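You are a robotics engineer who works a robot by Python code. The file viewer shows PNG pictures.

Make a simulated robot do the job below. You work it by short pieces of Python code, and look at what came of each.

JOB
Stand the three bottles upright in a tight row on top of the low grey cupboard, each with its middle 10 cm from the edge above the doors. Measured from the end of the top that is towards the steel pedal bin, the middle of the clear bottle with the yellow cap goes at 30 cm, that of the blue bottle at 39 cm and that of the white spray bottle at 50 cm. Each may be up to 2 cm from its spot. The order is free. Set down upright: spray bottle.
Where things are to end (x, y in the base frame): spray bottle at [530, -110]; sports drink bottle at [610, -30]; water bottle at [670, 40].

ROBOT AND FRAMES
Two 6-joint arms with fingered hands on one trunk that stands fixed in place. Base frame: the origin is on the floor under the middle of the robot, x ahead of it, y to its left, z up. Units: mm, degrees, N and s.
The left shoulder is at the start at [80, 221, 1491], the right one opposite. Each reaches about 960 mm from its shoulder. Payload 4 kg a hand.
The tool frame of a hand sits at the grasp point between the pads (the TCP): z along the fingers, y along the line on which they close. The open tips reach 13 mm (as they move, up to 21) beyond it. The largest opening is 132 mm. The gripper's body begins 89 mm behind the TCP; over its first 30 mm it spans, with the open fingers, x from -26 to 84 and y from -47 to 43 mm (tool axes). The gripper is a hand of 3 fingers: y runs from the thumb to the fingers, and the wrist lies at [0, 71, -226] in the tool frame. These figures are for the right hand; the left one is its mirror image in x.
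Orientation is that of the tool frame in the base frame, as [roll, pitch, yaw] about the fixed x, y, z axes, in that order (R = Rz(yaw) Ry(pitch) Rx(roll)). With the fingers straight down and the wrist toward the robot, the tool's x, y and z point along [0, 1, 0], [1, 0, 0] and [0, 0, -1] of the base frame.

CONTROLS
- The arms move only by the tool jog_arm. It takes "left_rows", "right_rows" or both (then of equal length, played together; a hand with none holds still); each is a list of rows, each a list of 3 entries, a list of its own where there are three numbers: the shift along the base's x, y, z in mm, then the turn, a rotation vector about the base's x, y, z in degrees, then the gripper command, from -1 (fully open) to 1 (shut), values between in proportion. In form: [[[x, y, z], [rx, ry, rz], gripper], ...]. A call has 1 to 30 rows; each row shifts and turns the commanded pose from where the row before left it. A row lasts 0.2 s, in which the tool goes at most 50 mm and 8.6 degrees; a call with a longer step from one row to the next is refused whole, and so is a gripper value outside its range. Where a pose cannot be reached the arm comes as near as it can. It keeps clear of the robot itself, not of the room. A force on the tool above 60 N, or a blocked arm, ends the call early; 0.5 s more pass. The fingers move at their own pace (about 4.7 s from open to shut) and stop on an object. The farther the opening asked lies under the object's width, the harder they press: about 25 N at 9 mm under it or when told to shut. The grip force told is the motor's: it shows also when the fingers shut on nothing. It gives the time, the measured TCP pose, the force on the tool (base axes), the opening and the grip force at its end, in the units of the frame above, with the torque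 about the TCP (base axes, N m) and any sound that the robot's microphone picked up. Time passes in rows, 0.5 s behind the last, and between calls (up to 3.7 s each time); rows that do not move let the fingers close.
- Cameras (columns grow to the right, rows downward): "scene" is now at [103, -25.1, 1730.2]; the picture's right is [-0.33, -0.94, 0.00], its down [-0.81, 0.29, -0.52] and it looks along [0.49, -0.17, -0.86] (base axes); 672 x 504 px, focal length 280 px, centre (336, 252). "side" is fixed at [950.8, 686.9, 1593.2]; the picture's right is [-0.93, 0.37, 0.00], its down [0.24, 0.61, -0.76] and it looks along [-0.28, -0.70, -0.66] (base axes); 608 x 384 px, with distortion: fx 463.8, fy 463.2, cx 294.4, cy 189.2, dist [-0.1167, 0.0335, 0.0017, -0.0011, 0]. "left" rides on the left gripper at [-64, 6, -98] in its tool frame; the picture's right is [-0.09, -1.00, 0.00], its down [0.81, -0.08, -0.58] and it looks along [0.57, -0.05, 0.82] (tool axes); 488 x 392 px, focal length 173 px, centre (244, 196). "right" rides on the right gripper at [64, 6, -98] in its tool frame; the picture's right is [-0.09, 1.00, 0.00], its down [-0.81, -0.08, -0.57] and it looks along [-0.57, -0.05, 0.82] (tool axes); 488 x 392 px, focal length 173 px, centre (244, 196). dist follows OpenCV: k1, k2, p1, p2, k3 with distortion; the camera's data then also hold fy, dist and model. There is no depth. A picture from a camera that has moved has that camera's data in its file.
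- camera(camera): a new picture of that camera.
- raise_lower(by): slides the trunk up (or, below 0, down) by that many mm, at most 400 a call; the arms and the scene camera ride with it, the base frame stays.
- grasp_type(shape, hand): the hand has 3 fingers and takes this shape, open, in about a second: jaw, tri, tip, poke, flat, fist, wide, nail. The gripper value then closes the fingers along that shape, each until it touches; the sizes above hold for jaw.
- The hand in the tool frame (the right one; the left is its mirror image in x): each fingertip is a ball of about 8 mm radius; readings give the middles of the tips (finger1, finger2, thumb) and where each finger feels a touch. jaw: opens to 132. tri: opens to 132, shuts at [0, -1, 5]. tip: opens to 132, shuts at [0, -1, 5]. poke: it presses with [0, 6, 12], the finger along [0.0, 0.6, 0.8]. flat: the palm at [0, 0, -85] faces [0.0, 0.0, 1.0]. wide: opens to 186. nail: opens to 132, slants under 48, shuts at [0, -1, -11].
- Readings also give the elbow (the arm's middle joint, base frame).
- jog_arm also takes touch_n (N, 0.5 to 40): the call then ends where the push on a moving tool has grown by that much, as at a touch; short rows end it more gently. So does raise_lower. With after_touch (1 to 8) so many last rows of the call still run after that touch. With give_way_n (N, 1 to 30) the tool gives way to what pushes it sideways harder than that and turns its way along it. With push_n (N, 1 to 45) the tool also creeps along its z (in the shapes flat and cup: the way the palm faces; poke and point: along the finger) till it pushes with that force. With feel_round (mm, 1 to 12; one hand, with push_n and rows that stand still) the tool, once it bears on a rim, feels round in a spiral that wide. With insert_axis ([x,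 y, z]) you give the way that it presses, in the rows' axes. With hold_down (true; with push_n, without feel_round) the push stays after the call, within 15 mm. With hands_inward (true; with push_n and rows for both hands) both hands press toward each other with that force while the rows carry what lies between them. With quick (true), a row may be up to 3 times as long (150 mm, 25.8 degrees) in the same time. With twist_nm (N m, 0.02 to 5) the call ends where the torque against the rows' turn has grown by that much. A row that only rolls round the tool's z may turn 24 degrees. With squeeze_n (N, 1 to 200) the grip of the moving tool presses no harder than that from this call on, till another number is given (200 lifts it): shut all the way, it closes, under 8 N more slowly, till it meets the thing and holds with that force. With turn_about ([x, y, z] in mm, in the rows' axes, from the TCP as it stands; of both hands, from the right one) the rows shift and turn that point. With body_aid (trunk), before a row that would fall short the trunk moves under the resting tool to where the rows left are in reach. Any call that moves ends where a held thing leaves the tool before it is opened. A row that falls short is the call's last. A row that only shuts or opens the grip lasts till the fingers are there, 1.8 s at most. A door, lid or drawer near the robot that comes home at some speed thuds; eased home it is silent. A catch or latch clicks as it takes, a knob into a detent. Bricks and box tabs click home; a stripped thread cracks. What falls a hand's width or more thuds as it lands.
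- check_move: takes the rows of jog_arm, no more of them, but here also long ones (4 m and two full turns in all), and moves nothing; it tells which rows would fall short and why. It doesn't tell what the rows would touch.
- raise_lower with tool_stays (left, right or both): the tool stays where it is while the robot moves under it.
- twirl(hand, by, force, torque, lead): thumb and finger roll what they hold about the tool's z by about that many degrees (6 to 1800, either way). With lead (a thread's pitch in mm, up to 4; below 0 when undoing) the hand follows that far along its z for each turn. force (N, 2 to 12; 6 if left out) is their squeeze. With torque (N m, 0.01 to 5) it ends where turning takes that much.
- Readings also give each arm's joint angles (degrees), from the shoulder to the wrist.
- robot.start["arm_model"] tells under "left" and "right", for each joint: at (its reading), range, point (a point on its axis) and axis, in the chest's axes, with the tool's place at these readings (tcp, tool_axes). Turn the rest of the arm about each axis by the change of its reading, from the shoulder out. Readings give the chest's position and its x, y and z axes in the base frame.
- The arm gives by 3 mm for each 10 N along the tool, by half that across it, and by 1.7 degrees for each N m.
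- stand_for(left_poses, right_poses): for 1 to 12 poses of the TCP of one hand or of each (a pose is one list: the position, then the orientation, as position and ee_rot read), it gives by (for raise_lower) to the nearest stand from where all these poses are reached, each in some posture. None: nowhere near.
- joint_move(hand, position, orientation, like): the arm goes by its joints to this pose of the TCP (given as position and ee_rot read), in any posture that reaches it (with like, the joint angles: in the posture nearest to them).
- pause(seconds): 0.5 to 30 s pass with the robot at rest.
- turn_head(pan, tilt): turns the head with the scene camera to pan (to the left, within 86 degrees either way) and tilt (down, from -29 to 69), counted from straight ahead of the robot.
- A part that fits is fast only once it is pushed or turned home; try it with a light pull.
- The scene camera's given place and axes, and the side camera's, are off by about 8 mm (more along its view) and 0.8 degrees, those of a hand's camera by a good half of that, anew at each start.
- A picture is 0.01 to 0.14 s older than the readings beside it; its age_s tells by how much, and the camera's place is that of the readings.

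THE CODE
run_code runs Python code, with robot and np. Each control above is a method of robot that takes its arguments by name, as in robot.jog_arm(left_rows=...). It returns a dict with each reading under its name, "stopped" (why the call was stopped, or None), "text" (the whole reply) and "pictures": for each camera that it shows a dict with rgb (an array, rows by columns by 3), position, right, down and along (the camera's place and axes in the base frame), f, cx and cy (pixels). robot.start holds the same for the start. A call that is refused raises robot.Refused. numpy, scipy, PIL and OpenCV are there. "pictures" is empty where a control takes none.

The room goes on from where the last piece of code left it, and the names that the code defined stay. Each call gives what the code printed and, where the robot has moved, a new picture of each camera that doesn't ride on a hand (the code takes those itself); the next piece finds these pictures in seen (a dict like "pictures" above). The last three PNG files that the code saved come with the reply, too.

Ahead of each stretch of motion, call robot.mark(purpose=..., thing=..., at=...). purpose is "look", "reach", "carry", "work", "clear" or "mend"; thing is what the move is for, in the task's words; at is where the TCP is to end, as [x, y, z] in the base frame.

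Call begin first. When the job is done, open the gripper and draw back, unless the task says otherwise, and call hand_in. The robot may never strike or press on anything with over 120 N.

Request:
begin()

```text
The code runs in /workdir/runs/start0.
t: 0.0
left_position: [452.9, 355.7, 801.1]
left_ee_rot: [-180.0, 0.0, 90.0]
left_ft_force: [0.4, -0.7, -0.3]
left_torque: [-0.01, -0.02, 0.01]
left_opening: 131.8
left_grip_force: 0.0
left_shape: jaw
left_fingertips: [[-12.0, 74.3, 4.5], [12.0, 74.4, 5.3], [0.2, -75.1, 4.1]]
left_joint angles: [17.1, 15.5, 0.0, 61.6, -12.1, -115.3, -18.5]
left_elbow: [208.6, 259.8, 1138.2]
right_position: [356.4, -505.7, 801.3]
right_ee_rot: [-180.0, 0.0, 89.9]
right_ft_force: [-0.5, -0.3, 0.3]
right_torque: [0.02, 0.0, -0.01]
right_opening: 131.9
right_grip_force: 0.1
right_shape: jaw
right_fingertips: [[11.9, 74.4, 4.8], [-12.1, 74.2, 5.5], [0.4, -75.4, 4.0]]
right_joint angles: [39.4, 12.7, 0.0, 65.8, -25.6, -109.4, -41.3]
right_elbow: [172.7, -295.6, 1132.6]
trunk travel left (down, up): [-744.0, 96.0]
chest position: [2.5, -0.3, 1491.4]
chest axes: [[1.0, 0.0, -0.0022], [0.0, 1.0, 0.0003], [0.0022, -0.0003, 1.0]]
head pan, tilt: [-19.5, 58.7]
at 0 s; pictures: scene, side
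```

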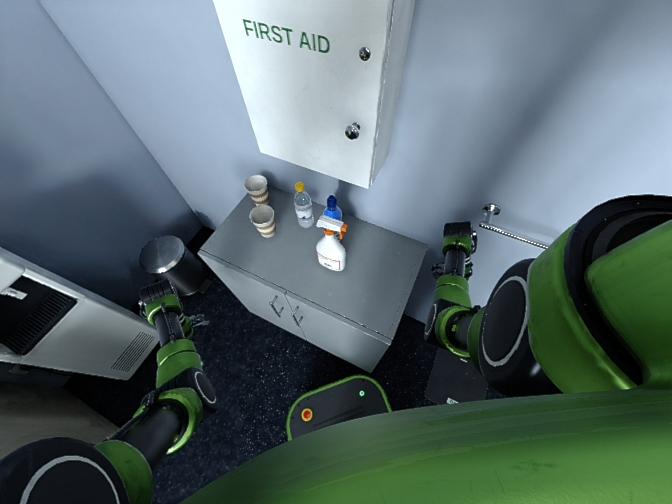

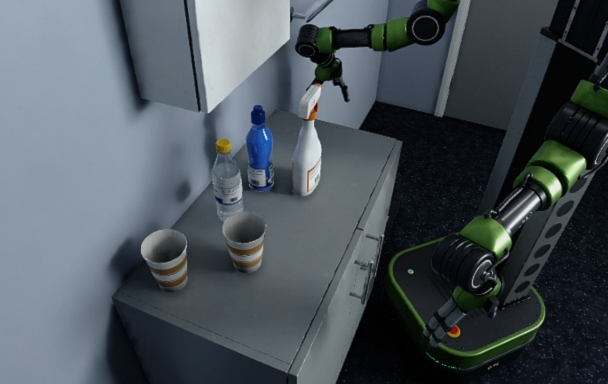

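```python
from PIL import Image
import cv2
print(robot.start.keys())
P=robot.start['pictures']
for k,v in P.items():
    print(k,{a:b for a,b in v.items() if a!='rgb'})
print(robot.start['arm_model'])
def crop(pic,box,scale,name):
    im=Image.fromarray(pic['rgb']).crop(box)
    im=im.resize((im.width*scale,im.height*scale),Image.BICUBIC); im.save(name)
crop(P['scene'],(180,160,450,390),5,'a.png')
crop(P['side'],(100,70,420,384),4,'b.png')
```

```text
dict_keys(['stopped', 'text', 't', 'left_position', 'left_ee_rot', 'left_ft_force', 'left_torque', 'left_opening', 'left_grip_force', 'left_shape', 'left_fingertips', 'left_joint angles', 'left_elbow', 'right_position', 'right_ee_rot', 'right_ft_force', 'right_torque', 'right_opening', 'right_grip_force', 'right_shape', 'right_fingertips', 'right_joint angles', 'right_elbow', 'trunk travel left (down, up)', 'chest position', 'chest axes', 'head pan, tilt', 'pictures', 'arm_model'])
scene {'position': array([ 103. ,  -25.1, 1730.2]), 'right': array([-3.345e-01, -9.424e-01,  4.000e-04]), 'down': array([-0.8067,  0.2861, -0.517 ]), 'along': array([ 0.4871, -0.1733, -0.856 ]), 'f': 280.4, 'cx': 336.0, 'cy': 252.0, 'age_s': 0.036}
right {'position': array([ 364.4, -442.2,  898.4]), 'right': array([ 0.9957, -0.0926, -0.0014]), 'down': array([-0.075 , -0.8152,  0.5742]), 'along': array([-0.0543, -0.5717, -0.8186]), 'f': 172.8, 'cx': 244.0, 'cy': 196.0, 'age_s': 0.043}
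left {'position': array([458.9, 291.9, 898.8]), 'right': array([-9.958e-01, -9.150e-02, -3.000e-04]), 'down': array([-0.0749,  0.8144,  0.5755]), 'along': array([-0.0524,  0.5731, -0.8178]), 'f': 172.8, 'cx': 244.0, 'cy': 196.0, 'age_s': 0.031}
side {'position': array([ 950.8,  686.9, 1593.2]), 'right': array([-0.9305,  0.3663,  0.    ]), 'down': array([ 0.2401,  0.6099, -0.7552]), 'along': array([-0.2766, -0.7027, -0.6555]), 'f': 463.8, 'cx': 294.4, 'cy': 189.2, 'fy': 463.2, 'dist': array([-0.1167,  0.0335,  0.0017, -0.0011,  0.    ]), 'model': 'radial', 'age_s': 0.035}
{'left': {'at': [17.11, 15.55, 0.0, 61.62, -12.06, -115.28, -18.51], 'range': [[-107.0, 107.0], [-66.0, 124.0], [0.0, 0.0], [2.0, 147.0], [-164.0, 164.0], [-115.0, 115.0], [-172.0, 172.0]], 'point': [[76.5, 221.4, 103.8], [76.8, 221.3, 0.2], [105.8, 230.2, -108.1], [208.5, 261.5, -350.6], [302.6, 290.4, -411.7], [519.5, 357.1, -462.9], [474.7, 357.1, -516.7]], 'axis': [[-0.0022, 0.0003, 1.0], [0.2941, -0.9558, 0.001], [0.0, 0.0, 0.0], [0.2941, -0.9558, 0.001], [-0.9324, -0.2867, 0.2202], [0.2437, -0.9484, -0.2029], [0.6396, 0.0, 0.7687]], 'slides': [False, False, False, False, False, False, False], 'tcp': [449.7, 357.1, -688.8], 'tool_axes': [[0.0003, 1.0, -0.0002], [1.0, -0.0003, 0.0041], [0.0041, -0.0002, -1.0]]}, 'right': {'at': [39.43, 12.69, 0.0, 65.8, -25.59, -109.44, -41.29], 'range': [[-107.0, 107.0], [-66.0, 124.0], [0.0, 0.0], [2.0, 147.0], [-164.0, 164.0], [-115.0, 115.0], [-172.0, 172.0]], 'point': [[76.5, -220.3, 104.0], [76.8, -220.3, 0.4], [96.1, -236.1, -109.3], [169.8, -296.3, -356.9], [246.9, -359.6, -415.7], [423.0, -504.4, -461.7], [378.2, -504.4, -515.5]], 'axis': [[0.0022, -0.0003, -1.0], [-0.6352, -0.7724, -0.0011], [0.0, 0.0, 0.0], [-0.6352, -0.7724, -0.0011], [0.7573, -0.6225, -0.1976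], [-0.5072, -0.7512, 0.4225], [-0.64, 0.0, -0.7684]], 'slides': [False, False, False, False, False, False, False], 'tcp': [353.1, -504.4, -687.5], 'tool_axes': [[0.0002, 1.0, -0.0002], [1.0, -0.0002, 0.0036], [0.0036, -0.0002, -1.0]]}}
at 0 s; pictures: a.png, b.png
```

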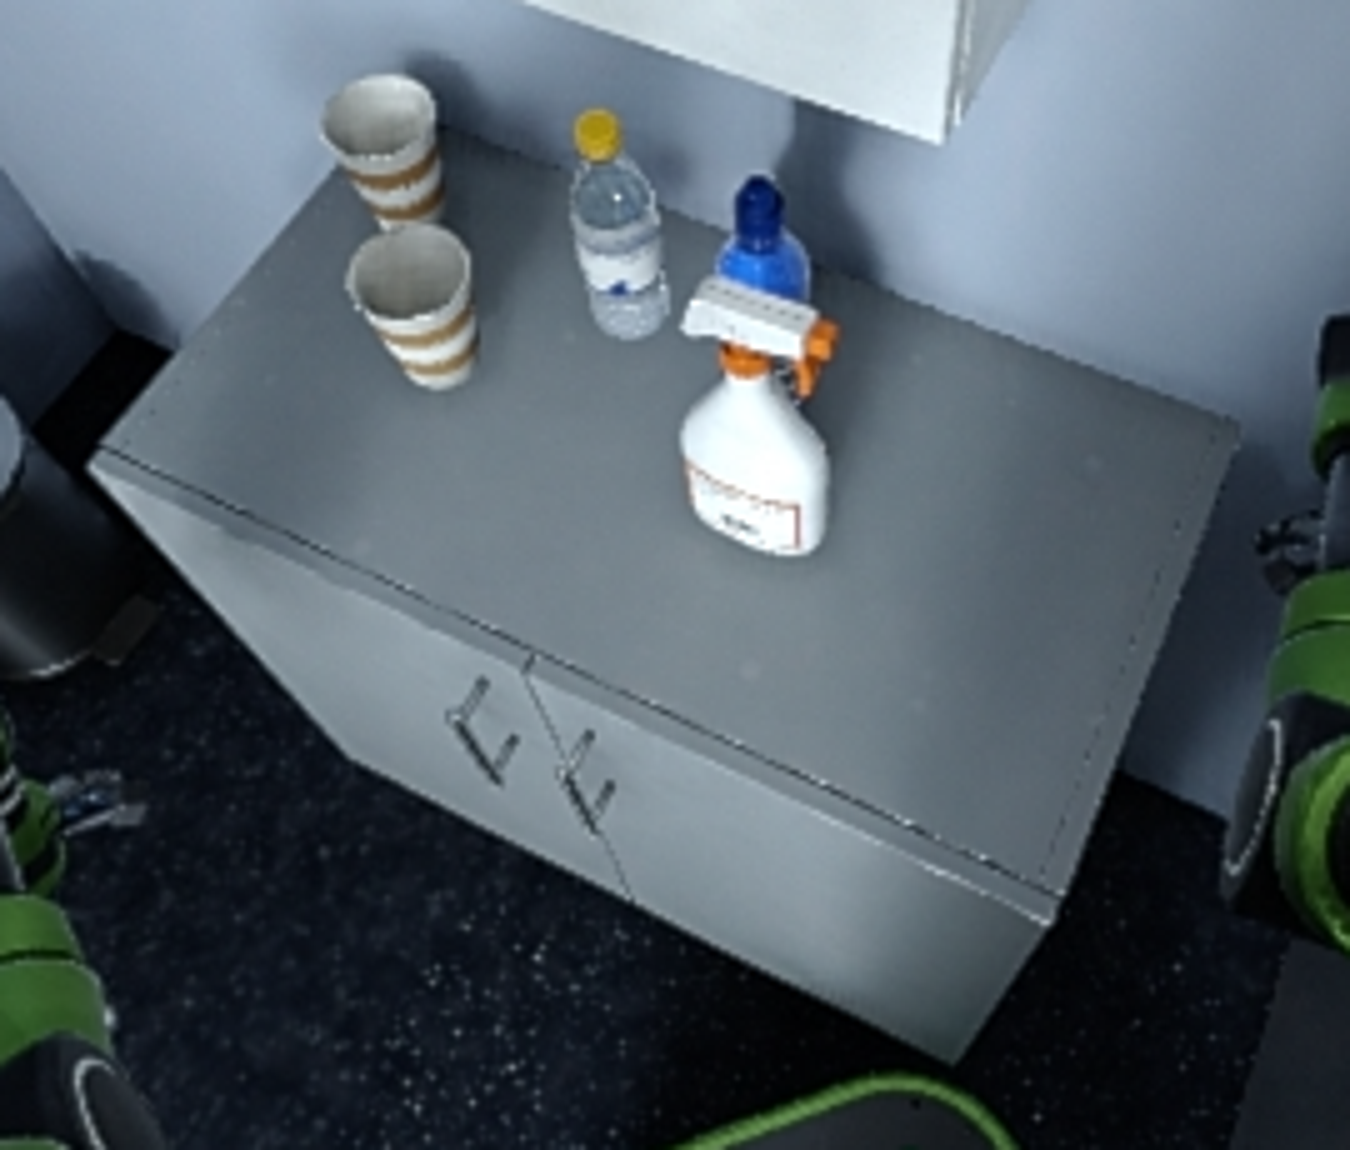

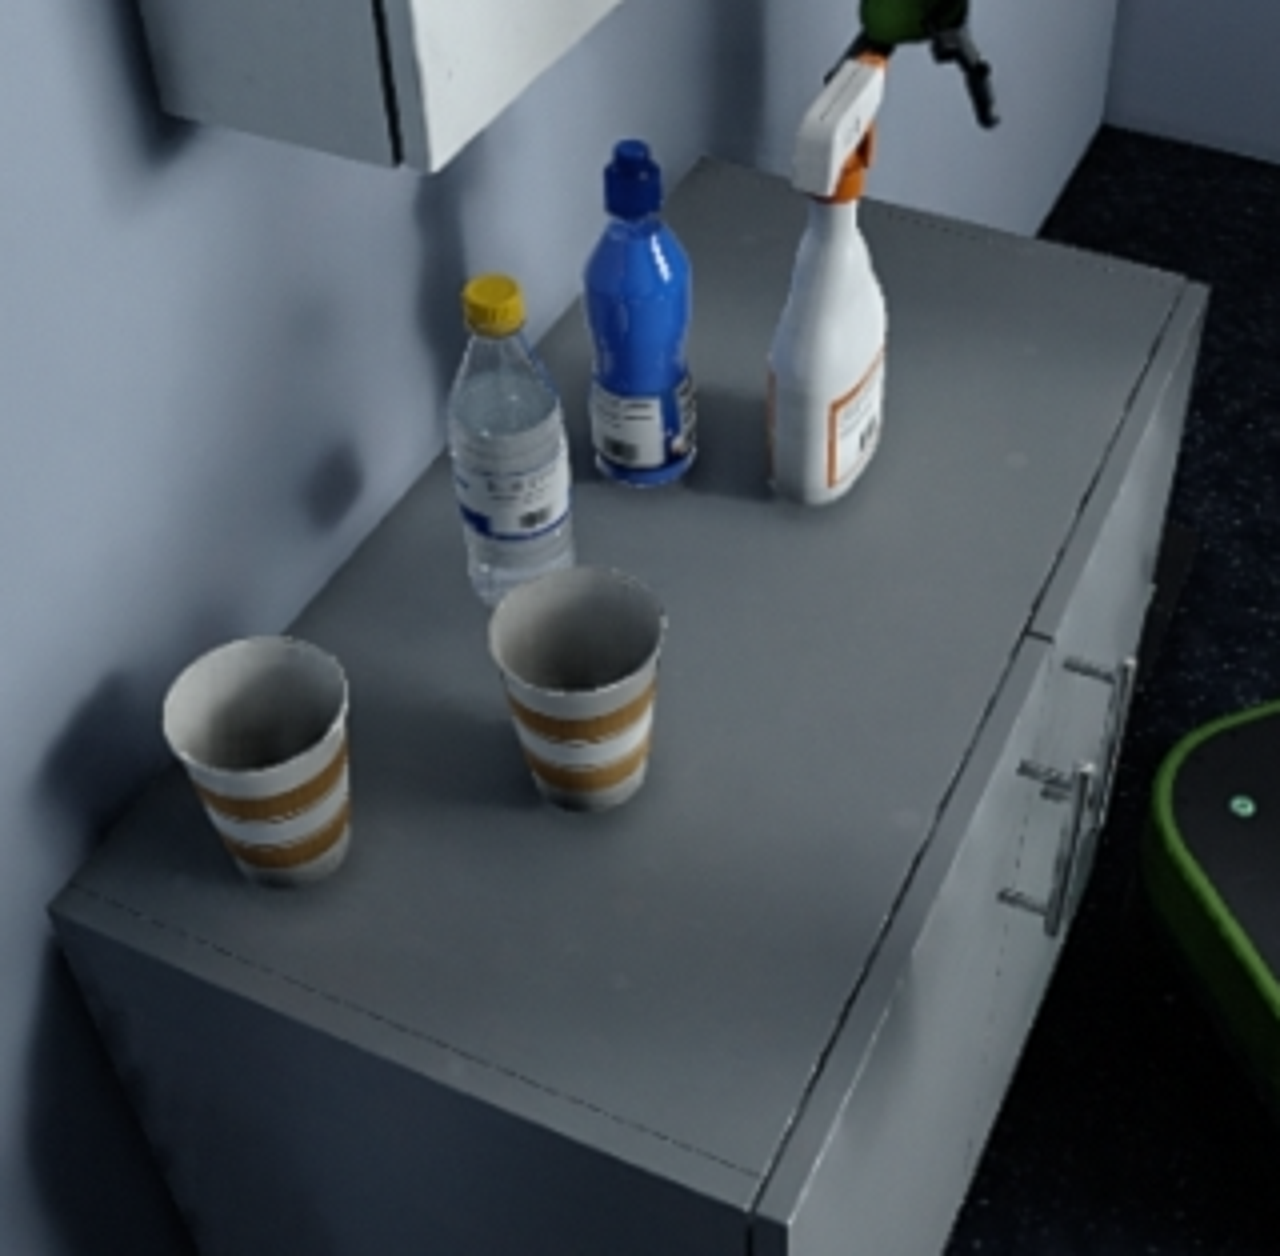

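```python
def ray(pic,u,v):
    if 'dist' in pic and pic.get('dist') is not None:
        K=np.array([[pic['f'],0,pic['cx']],[0,pic['fy'],pic['cy']],[0,0,1]])
        x,y=cv2.undistortPoints(np.array([[[u,v]]],float),K,np.array(pic['dist']))[0,0]
    else:
        x=(u-pic['cx'])/pic['f']; y=(v-pic['cy'])/pic['f']
    d=np.array(pic['along'])+x*np.array(pic['right'])+y*np.array(pic['down'])
    return np.array(pic['position'],float),d/np.linalg.norm(d)
def proj(pic,p):
    q=np.array(p,float)-pic['position']
    c=np.array([q@pic['right'],q@pic['down'],q@pic['along']])
    if pic.get('dist') is not None:
        K=np.array([[pic['f'],0,pic['cx']],[0,pic['fy'],pic['cy']],[0,0,1]])
        return cv2.projectPoints(c[None],np.zeros(3),np.zeros(3),K,np.array(pic['dist']))[0][0,0]
    return np.array([pic['cx']+pic['f']*c[0]/c[2],pic['cy']+pic['f']*c[1]/c[2]])
def tri(rs):
    A=np.zeros((3,3));b=np.zeros(3)
    for o,d in rs:
        M=np.eye(3)-np.outer(d,d);A+=M;b+=M@o
    p=np.linalg.solve(A,b)
    return p,[np.linalg.norm(np.cross(p-o,d)) for o,d in rs]
def onz(pic,u,v,z):
    o,d=ray(pic,u,v); return o+d*(z-o[2])/d[2]
np.set_printoptions(precision=1,suppress=True)
S=lambda u,v:(180+u/5,160+v/5)
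D=lambda u,v:(100+u/4,70+v/4)
F={'FL':((103,446),(750,1212)),'FLdoor':((88,465),(789,1223)),'FR':((1064,895),(1188,278)),'FRdoor':((1052,922),(1210,286)),'BR':((1240,425),(703,157)),'gap':((533,655),(1030,632)),
'ycap':((597,127),(493,291)),'bcap':((760,185),(632,150)),'cup1':((410,270),(577,630)),'cup2':((379,116),(256,703)),'nozzle':((825,335),(872,58))}
for k,(a,b) in F.items():
    p,e=tri([ray(P['scene'],*S(*a)),ray(P['side'],*D(*b))]);print(k,p,np.round(e,1))
print('cab',tri([ray(P['scene'],260,152),ray(P['side'],*D(433,172))]))
crop(P['left'],(0,0,488,392),2,'a.png');crop(P['right'],(0,0,488,392),2,'b.png');crop(P['scene'],(0,0,672,504),2,'c.png')
```

```text
FL [818.8 290.5 790.3] [11.5 11.5]
FLdoor [804.3 302.9 791.4] [11.3 11.3]
FR [ 251.2 -269.3  802.7] [9. 9.]
FRdoor [ 239.1 -255.8  800.6] [8.2 8.2]
BR [ 532.3 -554.7  808.2] [6.4 6.4]
gap [531.6  13.9 799. ] [8.9 8.9]
ycap [ 796.9 -135.8 1018.5] [6.2 6.2]
bcap [ 691.1 -217.8 1038.3] [7.3 7.3]
cup1 [807.2  18.9 910.8] [9.4 9.4]
cup2 [971.3   9.  909.7] [8.5 8.5]
nozzle [ 543.3 -207.2 1072.5] [5.2 5.2]
cab (array([ 835.2,  -39.5, 1156.5]), [np.float64(4.910399135594539), np.float64(4.910399135594614)])
at 0 s; pictures: a.png, b.png, c.png
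```

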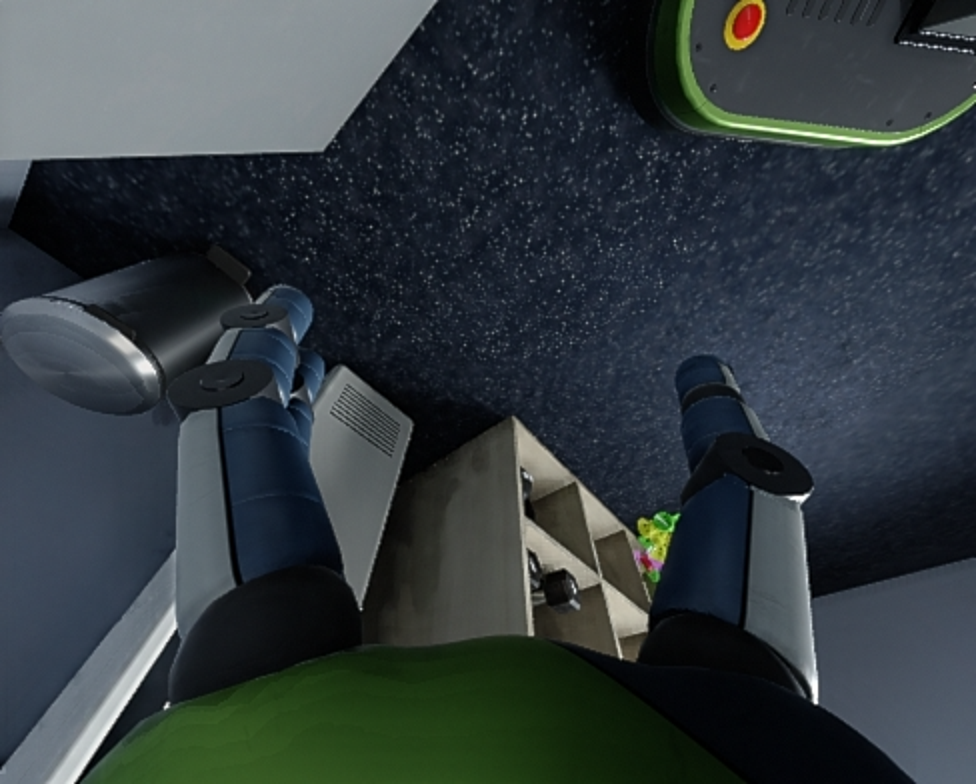

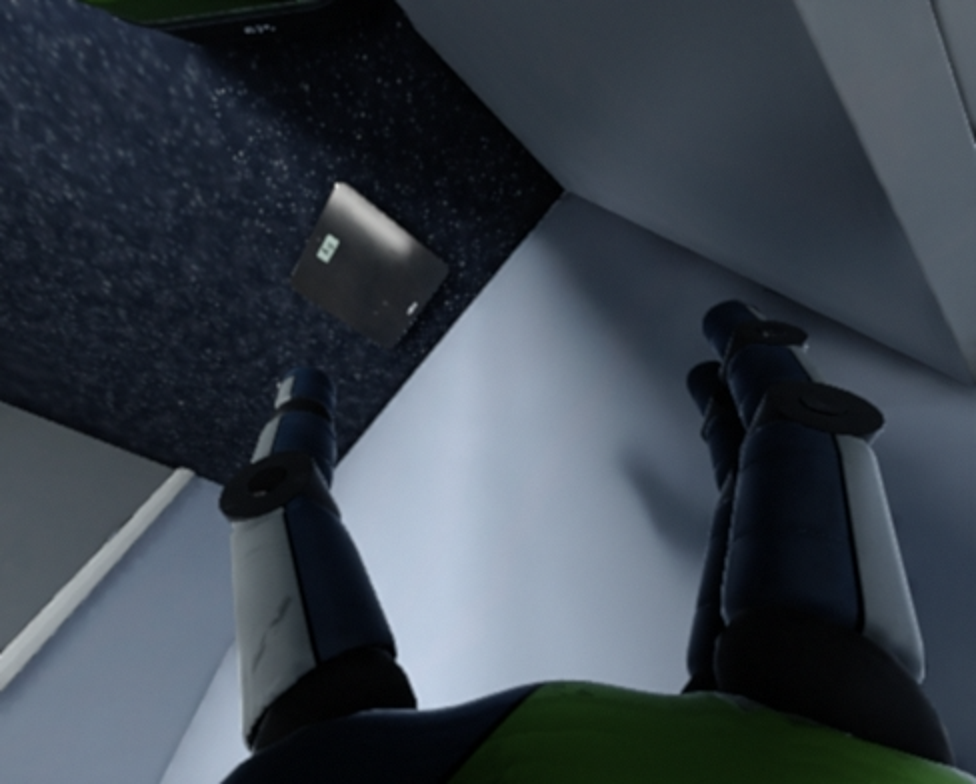

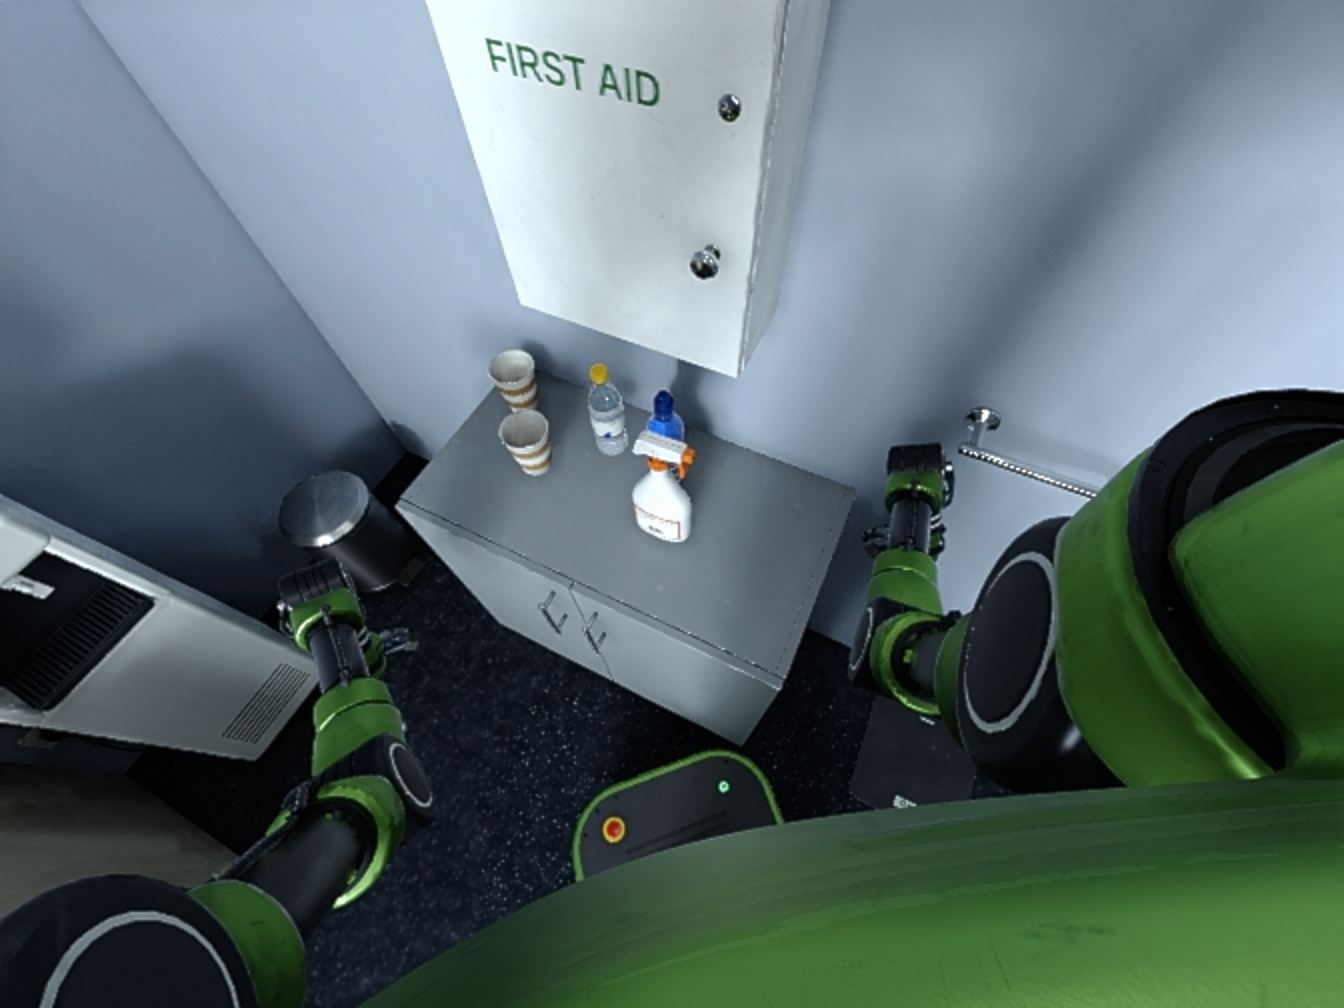

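```python
from scipy.spatial.transform import Rotation as Rot
from PIL import ImageDraw
def Rof(e): return Rot.from_euler('xyz',e,degrees=True).as_matrix()
st=robot.start
tips={}
for h in('left','right'):
    R=Rof(st[h+'_ee_rot']);tips[h]=[np.array(st[h+'_position'])+R@np.array(t) for t in st[h+'_fingertips']]
    for c in('scene','side'):
        print(h,c,[proj(P[c],t) for t in tips[h]])
def view(pic,box,scale,pts=(),lines=()):
    im=Image.fromarray(pic['rgb']).crop(box)
    im=im.resize((im.width*scale,im.height*scale),Image.BICUBIC)
    d=ImageDraw.Draw(im)
    for p in pts:
        u,v=(proj(pic,p)-box[:2])*scale
        d.ellipse([u-3,v-3,u+3,v+3],outline='red')
    for L in lines:
        d.line([tuple((proj(pic,p)-box[:2])*scale) for p in L],fill='red')
    return im
def gam(pic,g=0.6):
    q=dict(pic);q['rgb']=(255*(pic['rgb']/255.)**g).astype(np.uint8);return q
def mosaic(ims,name,cols=2):
    w=max(i.width for i in ims);h=max(i.height for i in ims)
    M=Image.new('RGB',(w*cols,h*((len(ims)+cols-1)//cols)))
    for k,i in enumerate(ims):M.paste(i,((k%cols)*w,(k//cols)*h))
    M.save(name)
T=tips['left']+tips['right']
mosaic([view(gam(P['scene']),(160,290,220,350),10,T),view(gam(P['scene']),(415,240,475,300),10,T),view(gam(P['side']),(410,295,470,355),10,T),view(gam(P['side']),(300,55,360,115),10,T)],'a.png')
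```

```text
left scene [array([190.2, 325.2]), array([182.9, 327.6]), array([190. , 371.6])]
left side [array([432.6, 338.9]), array([439.4, 349.3]), array([497.1, 318.2])]
right scene [array([425.4, 274.7]), array([431.1, 272.9]), array([449.6, 310.3])]
right side [array([310.2, 114.1]), array([307.4, 110.7]), array([350. , 103.8])]
at 0 s; pictures: a.png
```

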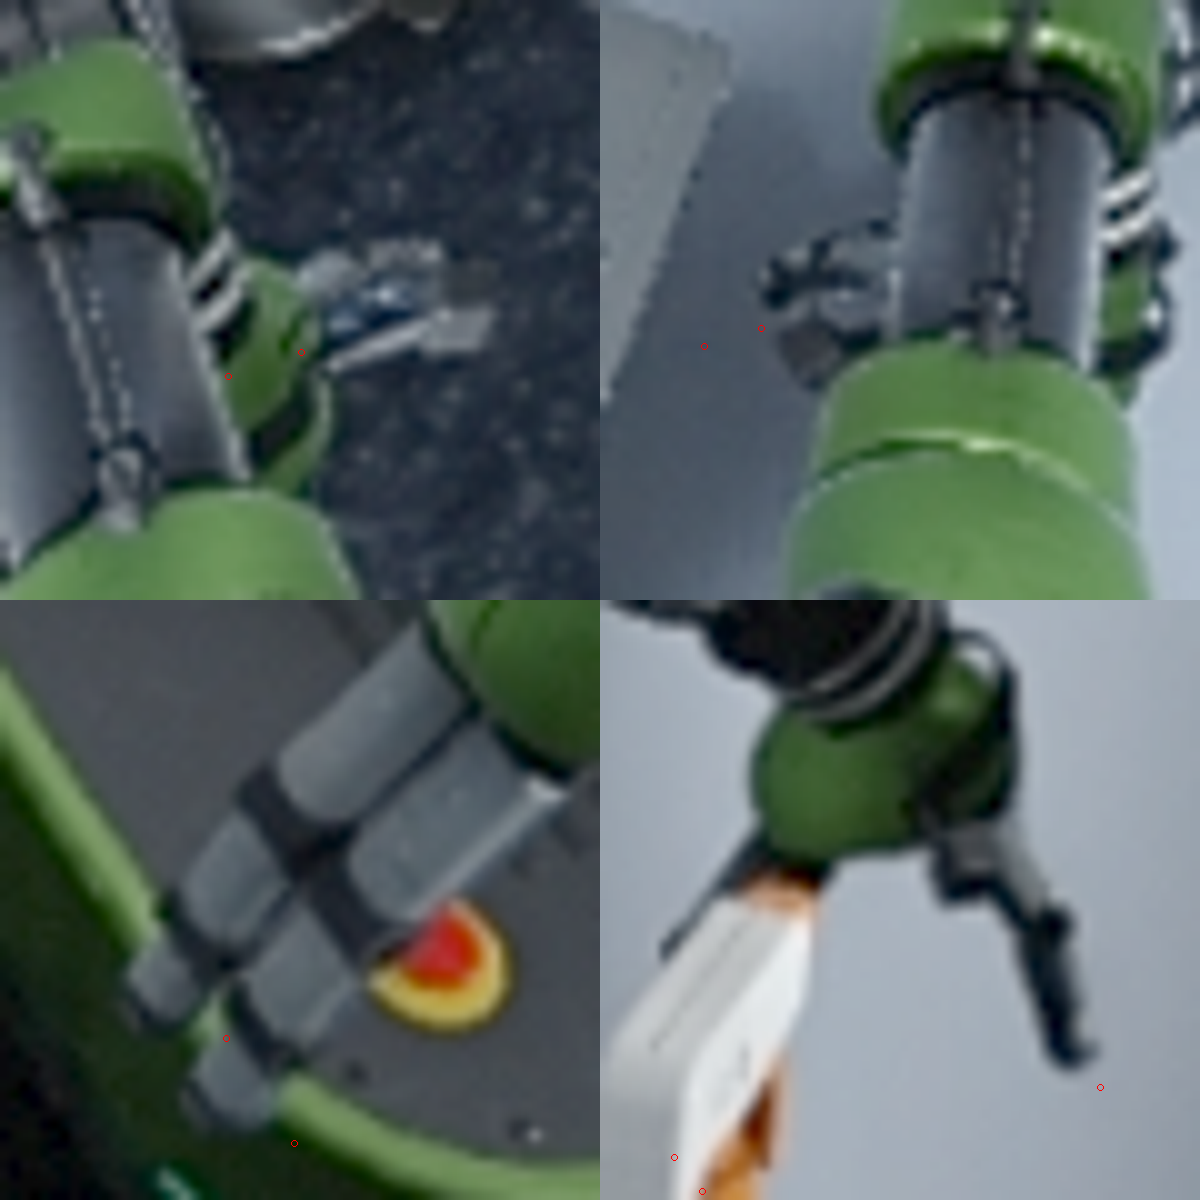

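```python
def patch(pic,u,v,r=15,s=10,g=0.7):
    u=int(u);v=int(v)
    im=view(gam(pic,g),(u-r,v-r,u+r,v+r),s)
    d=ImageDraw.Draw(im);d.text((2,2),f"{u-r},{v-r}",fill='yellow')
    return im
L=[('scene',199,251),('scene',391,341),('scene',427,245),('scene',286,292),
('side',292,372),('side',400,141),('side',276,109),('side',360,228),
('side',112,298),('scene',250,312),('scene',371,372),('left',162,75),
('scene',307,414),('left',373,15),('scene',361,393),('side',410,271)]
mosaic([patch(P[c],u,v) for c,u,v in L],'a.png',4)
L=[('scene',261,152),('scene',370,186),('scene',388,155),('side',206,111),('side',142,97),('side',290,36),('scene',352,131),('side',300,15),
('scene',299,186),('scene',332,199),('side',223,145),('side',258,110)]
mosaic([patch(P[c],u,v) for c,u,v in L],'b.png',4)
```

```text
at 0 s; pictures: a.png, b.png
```

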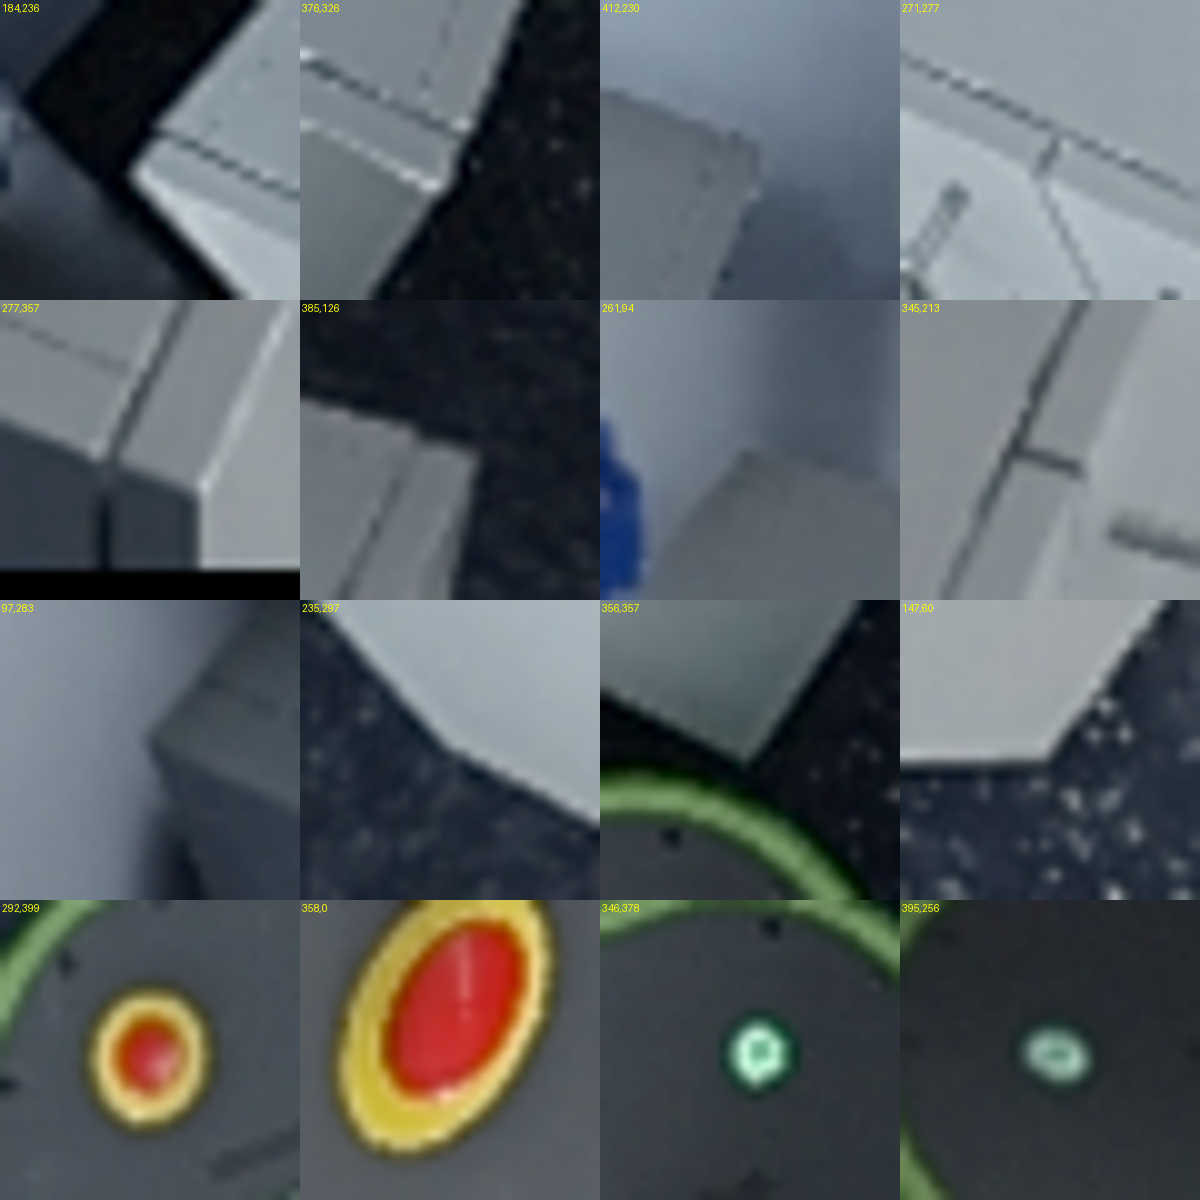

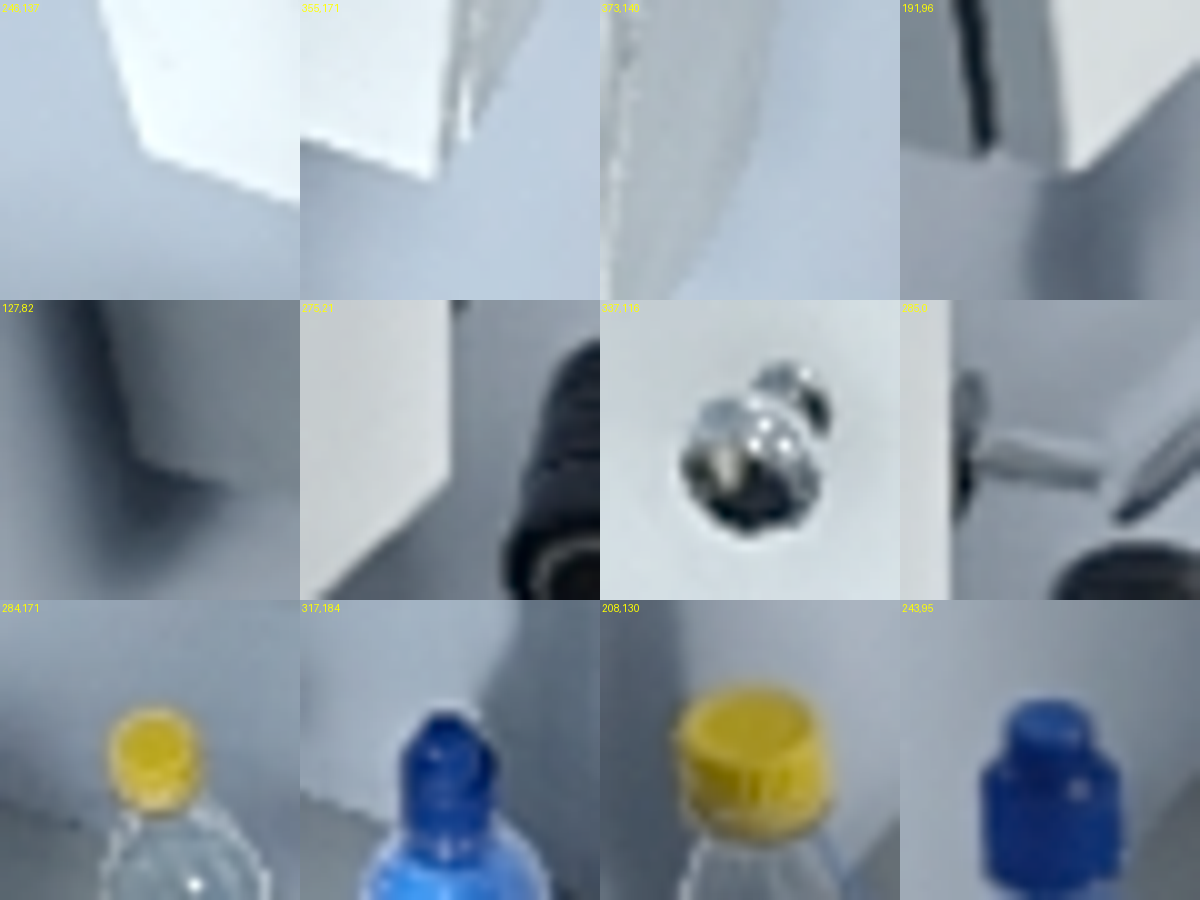

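```python
from scipy.optimize import least_squares
def adj(pic,c):
    q=dict(pic);R=Rot.from_rotvec(np.radians(c[3:6])).as_matrix()
    q['position']=np.array(pic['position'])+c[:3]
    for k in('right','down','along'):q[k]=R@np.array(pic[k])
    return q
cams=['scene','side','left']
free={'estop':([150,120,300],[('scene',307.0,414.7),('left',373.4,11.0),('side',454.4,329.8)]),
'led':([150,-100,300],[('scene',361.8,393.4),('side',410.7,271.5)]),
'ycap':([797,-130,1018],[('scene',299.5,185.4),('side',223.3,142.6)]),
'bcap':([691,-210,1038],[('scene',331.7,197.3),('side',258.0,107.3)]),
'cup1':([807,19,910],[('scene',*S(410,270)),('side',*D(577,630))]),
'cup2':([971,9,910],[('scene',*S(379,116)),('side',*D(256,703))])}
names=list(free)
def model(x):
    C={c:adj(P[c],x[6*i:6*i+6]) for i,c in enumerate(cams)}
    x0,y0,th,W,Dp,H,t,zb,a0,a1,b0,zc,b1=x[18:31]
    U=np.array([-np.cos(np.radians(th)),-np.sin(np.radians(th)),0]);N=np.array([np.sin(np.radians(th)),-np.cos(np.radians(th)),0])
    f=lambda a,b,z:np.array([x0,y0,z])+a*U+b*N
    obs=[(f(0,0,H),[('scene',199.9,248.8),('side',287.3,373.0)]),
    (f(1,-t,H-2),[('scene',197.0,253.5),('side',297.0,376.3)]),
    (f(W,0,H),[('scene',393.0,339.2),('side',396.9,139.0)]),
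    (f(W-1,-t,H-2),[('scene',390.3,345.3),('side',403.0,141.3)]),
    (f(W,Dp,H),[('scene',428.6,245.0),('side',275.6,108.8)]),
    (f(W/2,-1,H-1),[('scene',287.0,290.8),('side',356.8,228.2)]),
    (f(W/2,-t,H-2),[('scene',285.0,295.0),('side',363.3,230.0)]),
    (f(0,Dp,H),[('side',111.6,297.2)]),
    (f(1,-t,zb),[('scene',249.5,311.5),('left',161.8,75.8)]),
    (f(W-1,-t,zb),[('scene',370.8,373.7)]),
    (f(a0,b0,zc),[('scene',260.5,152.3),('side',208.0,113.6)]),
    (f(a1,b0,zc),[('scene',368.4,189.2),('side',290.2,38.7)]),
    (f(a0,b1,zc),[('side',140.5,98.0)])]
    fp={n:x[31+3*i:34+3*i] for i,n in enumerate(names)}
    obs+=[(fp[n],free[n][1]) for n in names]
    return C,f,obs,fp,U,N
def res(x):
    C,f,obs,fp,U,N=model(x);r=[]
    for p,o in obs:
        for c,u,v in o:r+=list((proj(C[c],p)-[u,v])/0.5)
    for p,uv in((tips['left'][0],(425.8,334.7)),(tips['left'][1],(432.3,345.0)),(tips['right'][2],(347.0,99.8))):
        r+=list((proj(C['side'],p)-uv)/0.8)
    for i,s in enumerate((1,1,.55)):
        r+=list(x[6*i:6*i+3]/(6*s))+list(x[6*i+3:6*i+6]/(0.55*s))
    return np.array(r)
x0=np.r_[np.zeros(18),815,300,45,800,400,800,20,50,210,600,250,1150,400,np.concatenate([free[n][0] for n in names])]
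sol=least_squares(res,x0);X=sol.x
C,fc,obs,fp,U,N=model(X)
np.set_printoptions(precision=2,suppress=True)
print(X[:18].reshape(3,6));print(X[18:31]);print(fp);print(sol.fun)
sd=np.sqrt(np.diag(np.linalg.inv(sol.jac.T@sol.jac)));print(sd[18:31])
for a in(300,390,500):print(a,fc(a,100,X[23]),fc(a,100-X[24],X[23]))
```

```text
[[-9.68  3.83  2.21  1.23  0.63  0.53]
 [-6.12  2.91  0.    0.67  0.19  0.06]
 [ 2.75  0.4   0.43  0.07 -0.37  0.05]]
[ 805.07  315.54   45.    801.9   402.55  793.72   18.7    69.26  220.75
  578.54  253.   1149.09  403.25]
{'estop': array([143.71, 127.87, 253.  ]), 'led': array([ 144.53, -143.31,  244.78]), 'ycap': array([ 787.52, -114.82, 1011.61]), 'bcap': array([ 682.37, -197.17, 1029.67]), 'cup1': array([795.69,  42.22, 906.57]), 'cup2': array([958.6 ,  33.91, 906.38])}
[-0.03  0.58  0.12 -0.32  0.36 -0.68  0.02  0.92 -0.26  1.06  0.23 -0.23
  0.35 -0.52 -0.18 -0.34  0.24 -0.28  0.06  0.87  0.73 -0.48 -0.46 -0.79
 -0.28 -0.32  0.59  0.52  0.16 -0.35  0.03  0.69 -0.36  0.14 -0.73 -0.55
 -0.69 -0.63  0.2   0.92  0.51  0.5  -0.76  0.61  0.33 -1.34 -0.38  0.54
 -0.1  -0.05 -0.37 -0.22  0.22 -0.35  0.31  0.13  0.14 -0.4   0.19  0.18
 -0.1   0.29 -0.16 -0.15 -0.36  0.82 -0.4  -0.3  -0.06  0.16 -0.06 -0.05
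  0.22  0.05  0.37  0.19 -0.31 -0.33 -1.61  0.64  0.37  2.24  1.15  0.97
 -1.02  0.49  0.    1.21  0.35  0.11  0.83  0.12  0.13  0.22 -1.21  0.15]
[1.78 2.14 0.16 4.1  2.41 3.75 0.78 8.63 1.78 3.2  1.83 2.97 2.67]
300 [663.65  32.7  793.72] [650.43  45.92 793.72]
390 [600.01 -30.94 793.72] [586.79 -17.72 793.72]
500 [ 522.23 -108.73  793.72] [509.01 -95.5  793.72]
at 0 s; pictures: none, as the robot has not moved
```

```python
H=X[23];O=np.array([X[18],X[19],0])
ab=lambda p:np.array([(np.array(p)-O)@U,(np.array(p)-O)@N,p[2]])
for n in fp:print(n,ab(fp[n]))
mosaic([view(gam(C['scene'],1.3),(285,175,355,280),11),view(gam(C['side'],0.9),(270,75,345,205),9)],'a.png')
view(gam(C['side'],0.8),(200,95,290,230),9).save('b.png')
```

```text
estop [ 600.34 -334.96  253.  ]
led [ 791.52 -142.63  244.78]
ycap [ 316.73  291.9  1011.61]
bcap [ 449.31  275.78 1029.67]
cup1 [199.9  186.63 906.57]
cup2 [ 90.59 307.71 906.38]
at 0 s; pictures: a.png, b.png
```

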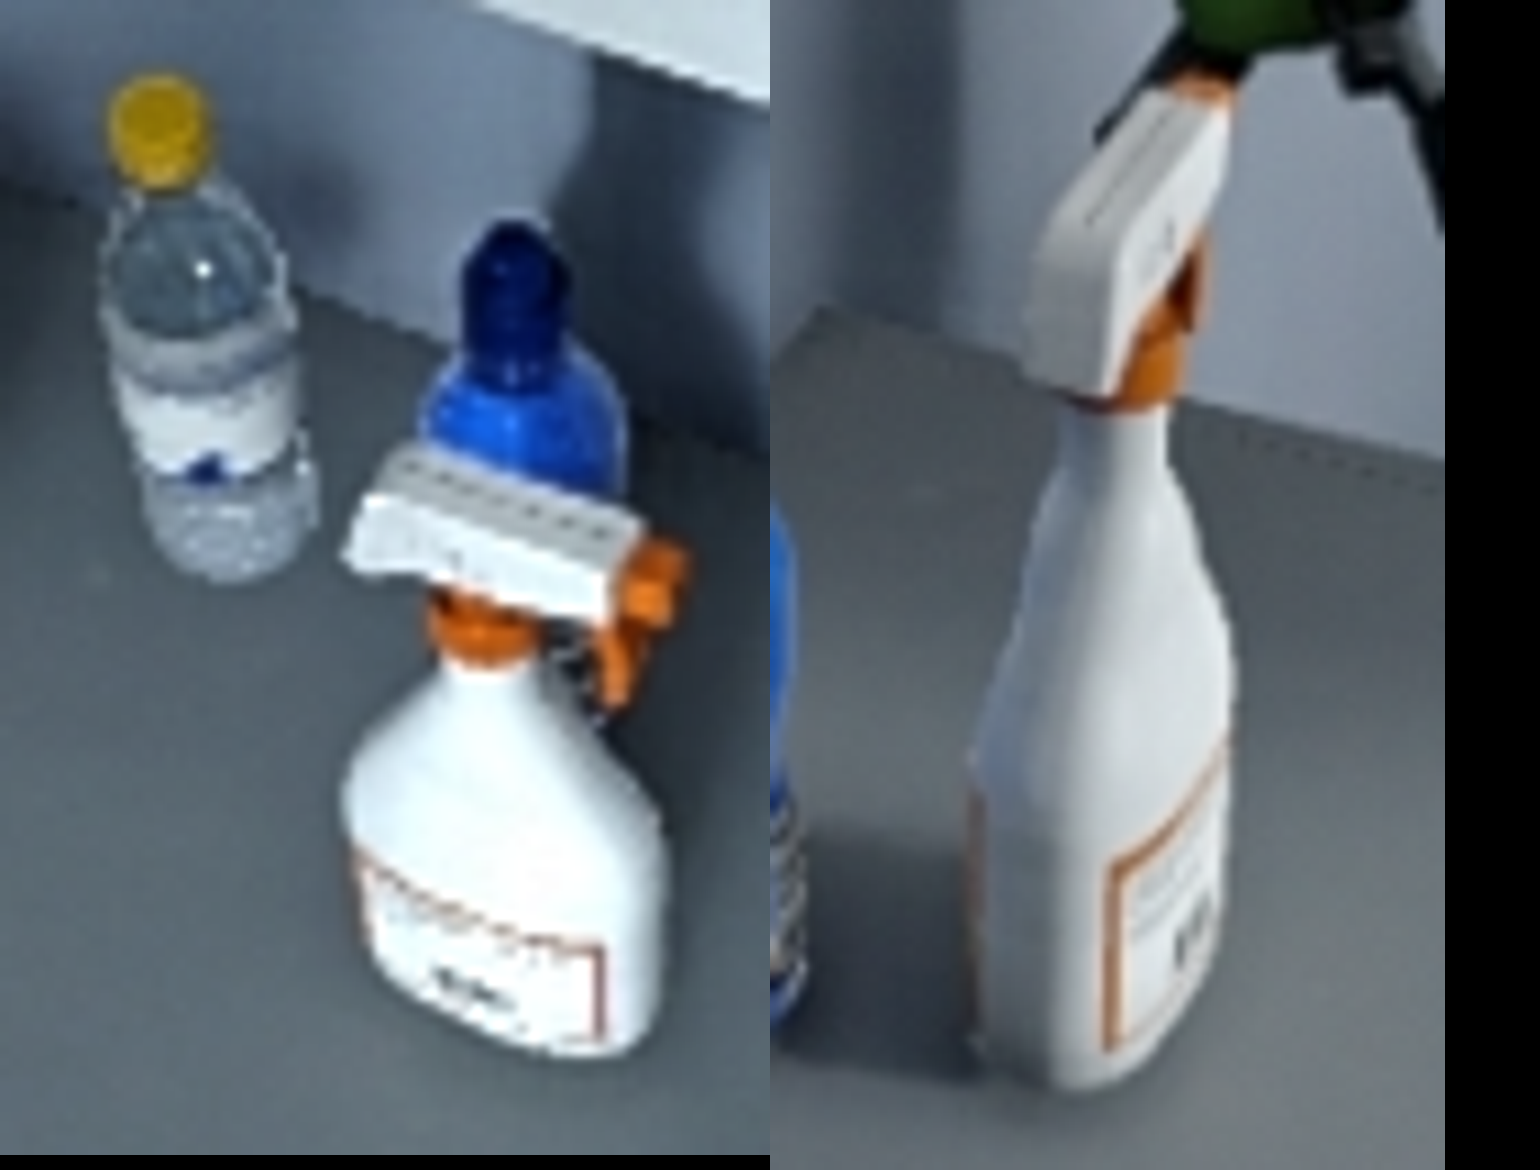

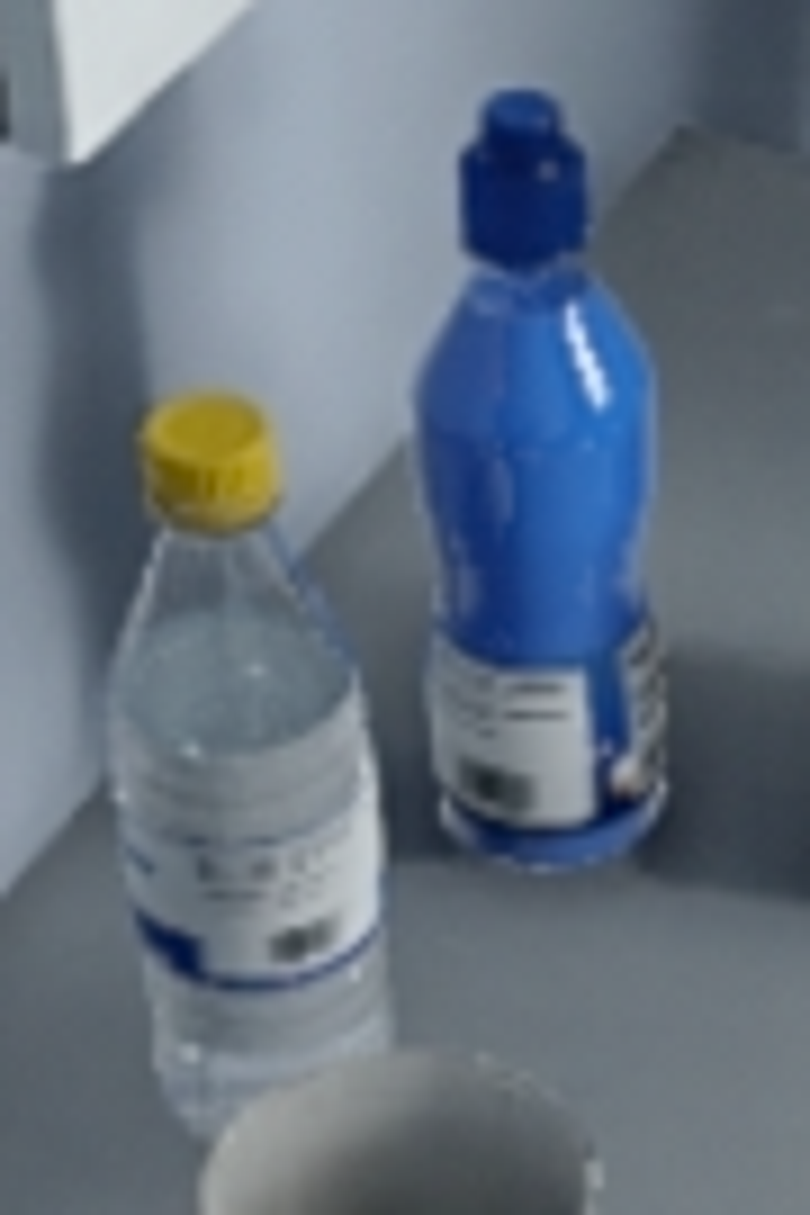

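```python
S2=lambda u,v:(285+u/11,175+v/11); D2=lambda u,v:(270+(u-770)/9,75+v/9); D3=lambda u,v:(200+u/9,95+v/9)
for k,(a,b) in {'seam_rear':((402,463),(1087,226)),'seam_front':((620,538),(1180,103)),'collar':((483,622),(1118,372)),'labelTL':((357,858),(1115,868)),'labelTR':((602,950),(1226,755)),'trigger':((615,700),(1192,325)),'nozzle':((660,560),(1203,85)),'bar':((472,990),(1195,935))}.items():
    p,e=tri([ray(C['scene'],*S2(*a)),ray(C['side'],*D2(*b))]);print(k,p,ab(p)-[0,0,H],np.round(e,1))
def prof(pic,uv,c):
    o,d=ray(pic,*uv);t=((c[:2]-o[:2])@d[:2])/(d[:2]@d[:2]);p=o+t*d
    return round(float(np.cross(d[:2]/np.linalg.norm(d[:2]),p[:2]-c[:2])),1),round(p[2]-H)
print('blue',[prof(C['side'],D3(*q),fp['bcap']) for q in[(415,410),(656,395),(422,480),(652,470),(442,580),(642,570),(428,660),(660,640),(440,800),(668,785)]])
print('water',[prof(C['side'],D3(*q),fp['ycap']) for q in[(110,700),(362,670),(115,800),(380,770),(135,920),(386,890),(155,1060),(394,1020)]])
def ring(c,z,ra,rb=None,th=0,n=2):
    rb=rb or ra;t=np.linspace(0,2*np.pi,41);e=lambda s:np.sign(s)*abs(s)**(2/n)
    u=np.array([np.cos(np.radians(th)),np.sin(np.radians(th)),0]);w=np.array([-u[1],u[0],0])
    return [np.array([c[0],c[1],z])+ra*e(np.cos(a))*u+rb*e(np.sin(a))*w for a in t]
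sp=tri([ray(C['scene'],*S2(483,622)),ray(C['side'],*D2(1118,372))])[0]
Ls=[ring(sp,H+z,49,28,45,2.5) for z in(5,60,125)]+[ring(fp['bcap'],H+z,32) for z in(5,70,150)]+[ring(fp['ycap'],H+z,32) for z in(5,70,140)]
mosaic([view(gam(C['scene'],1.3),(285,175,355,280),9,lines=Ls),view(gam(C['side'],0.9),(200,75,335,230),6,lines=Ls)],'a.png')
```

```text
seam_rear [ 591.19 -135.71 1063.71] [470.32 167.85 269.99] [0.6 0.6]
seam_front [ 546.36 -182.19 1065.5 ] [534.89 169.   271.78] [0.9 0.9]
collar [ 573.51 -151.24 1006.82] [493.81 166.32 213.1 ] [0.9 0.9]
labelTL [ 587.42 -108.55  876.47] [453.78 145.97  82.75] [2.1 2.1]
labelTR [ 532.38 -169.64  860.48] [535.9  150.24  66.75] [4.2 4.2]
trigger [ 540.67 -179.13  998.17] [536.75 162.82 204.45] [0.2 0.2]
nozzle [ 536.48 -189.89 1064.9 ] [547.32 167.47 271.18] [0.9 0.9]
bar [ 553.45 -132.84  825.3 ] [494.98 139.12  31.57] [0.6 0.6]
blue [(32.6, 144), (-32.4, 146), (32.1, 121), (-30.8, 120), (28.6, 86), (-27.2, 86), (34.1, 58), (-31.6, 61), (33.7, 5), (-32.7, 7)]
water [(32.3, 140), (-30.7, 141), (34.6, 107), (-33.0, 107), (33.9, 66), (-31.8, 66), (33.9, 15), (-30.9, 19)]
at 0 s; pictures: a.png
```

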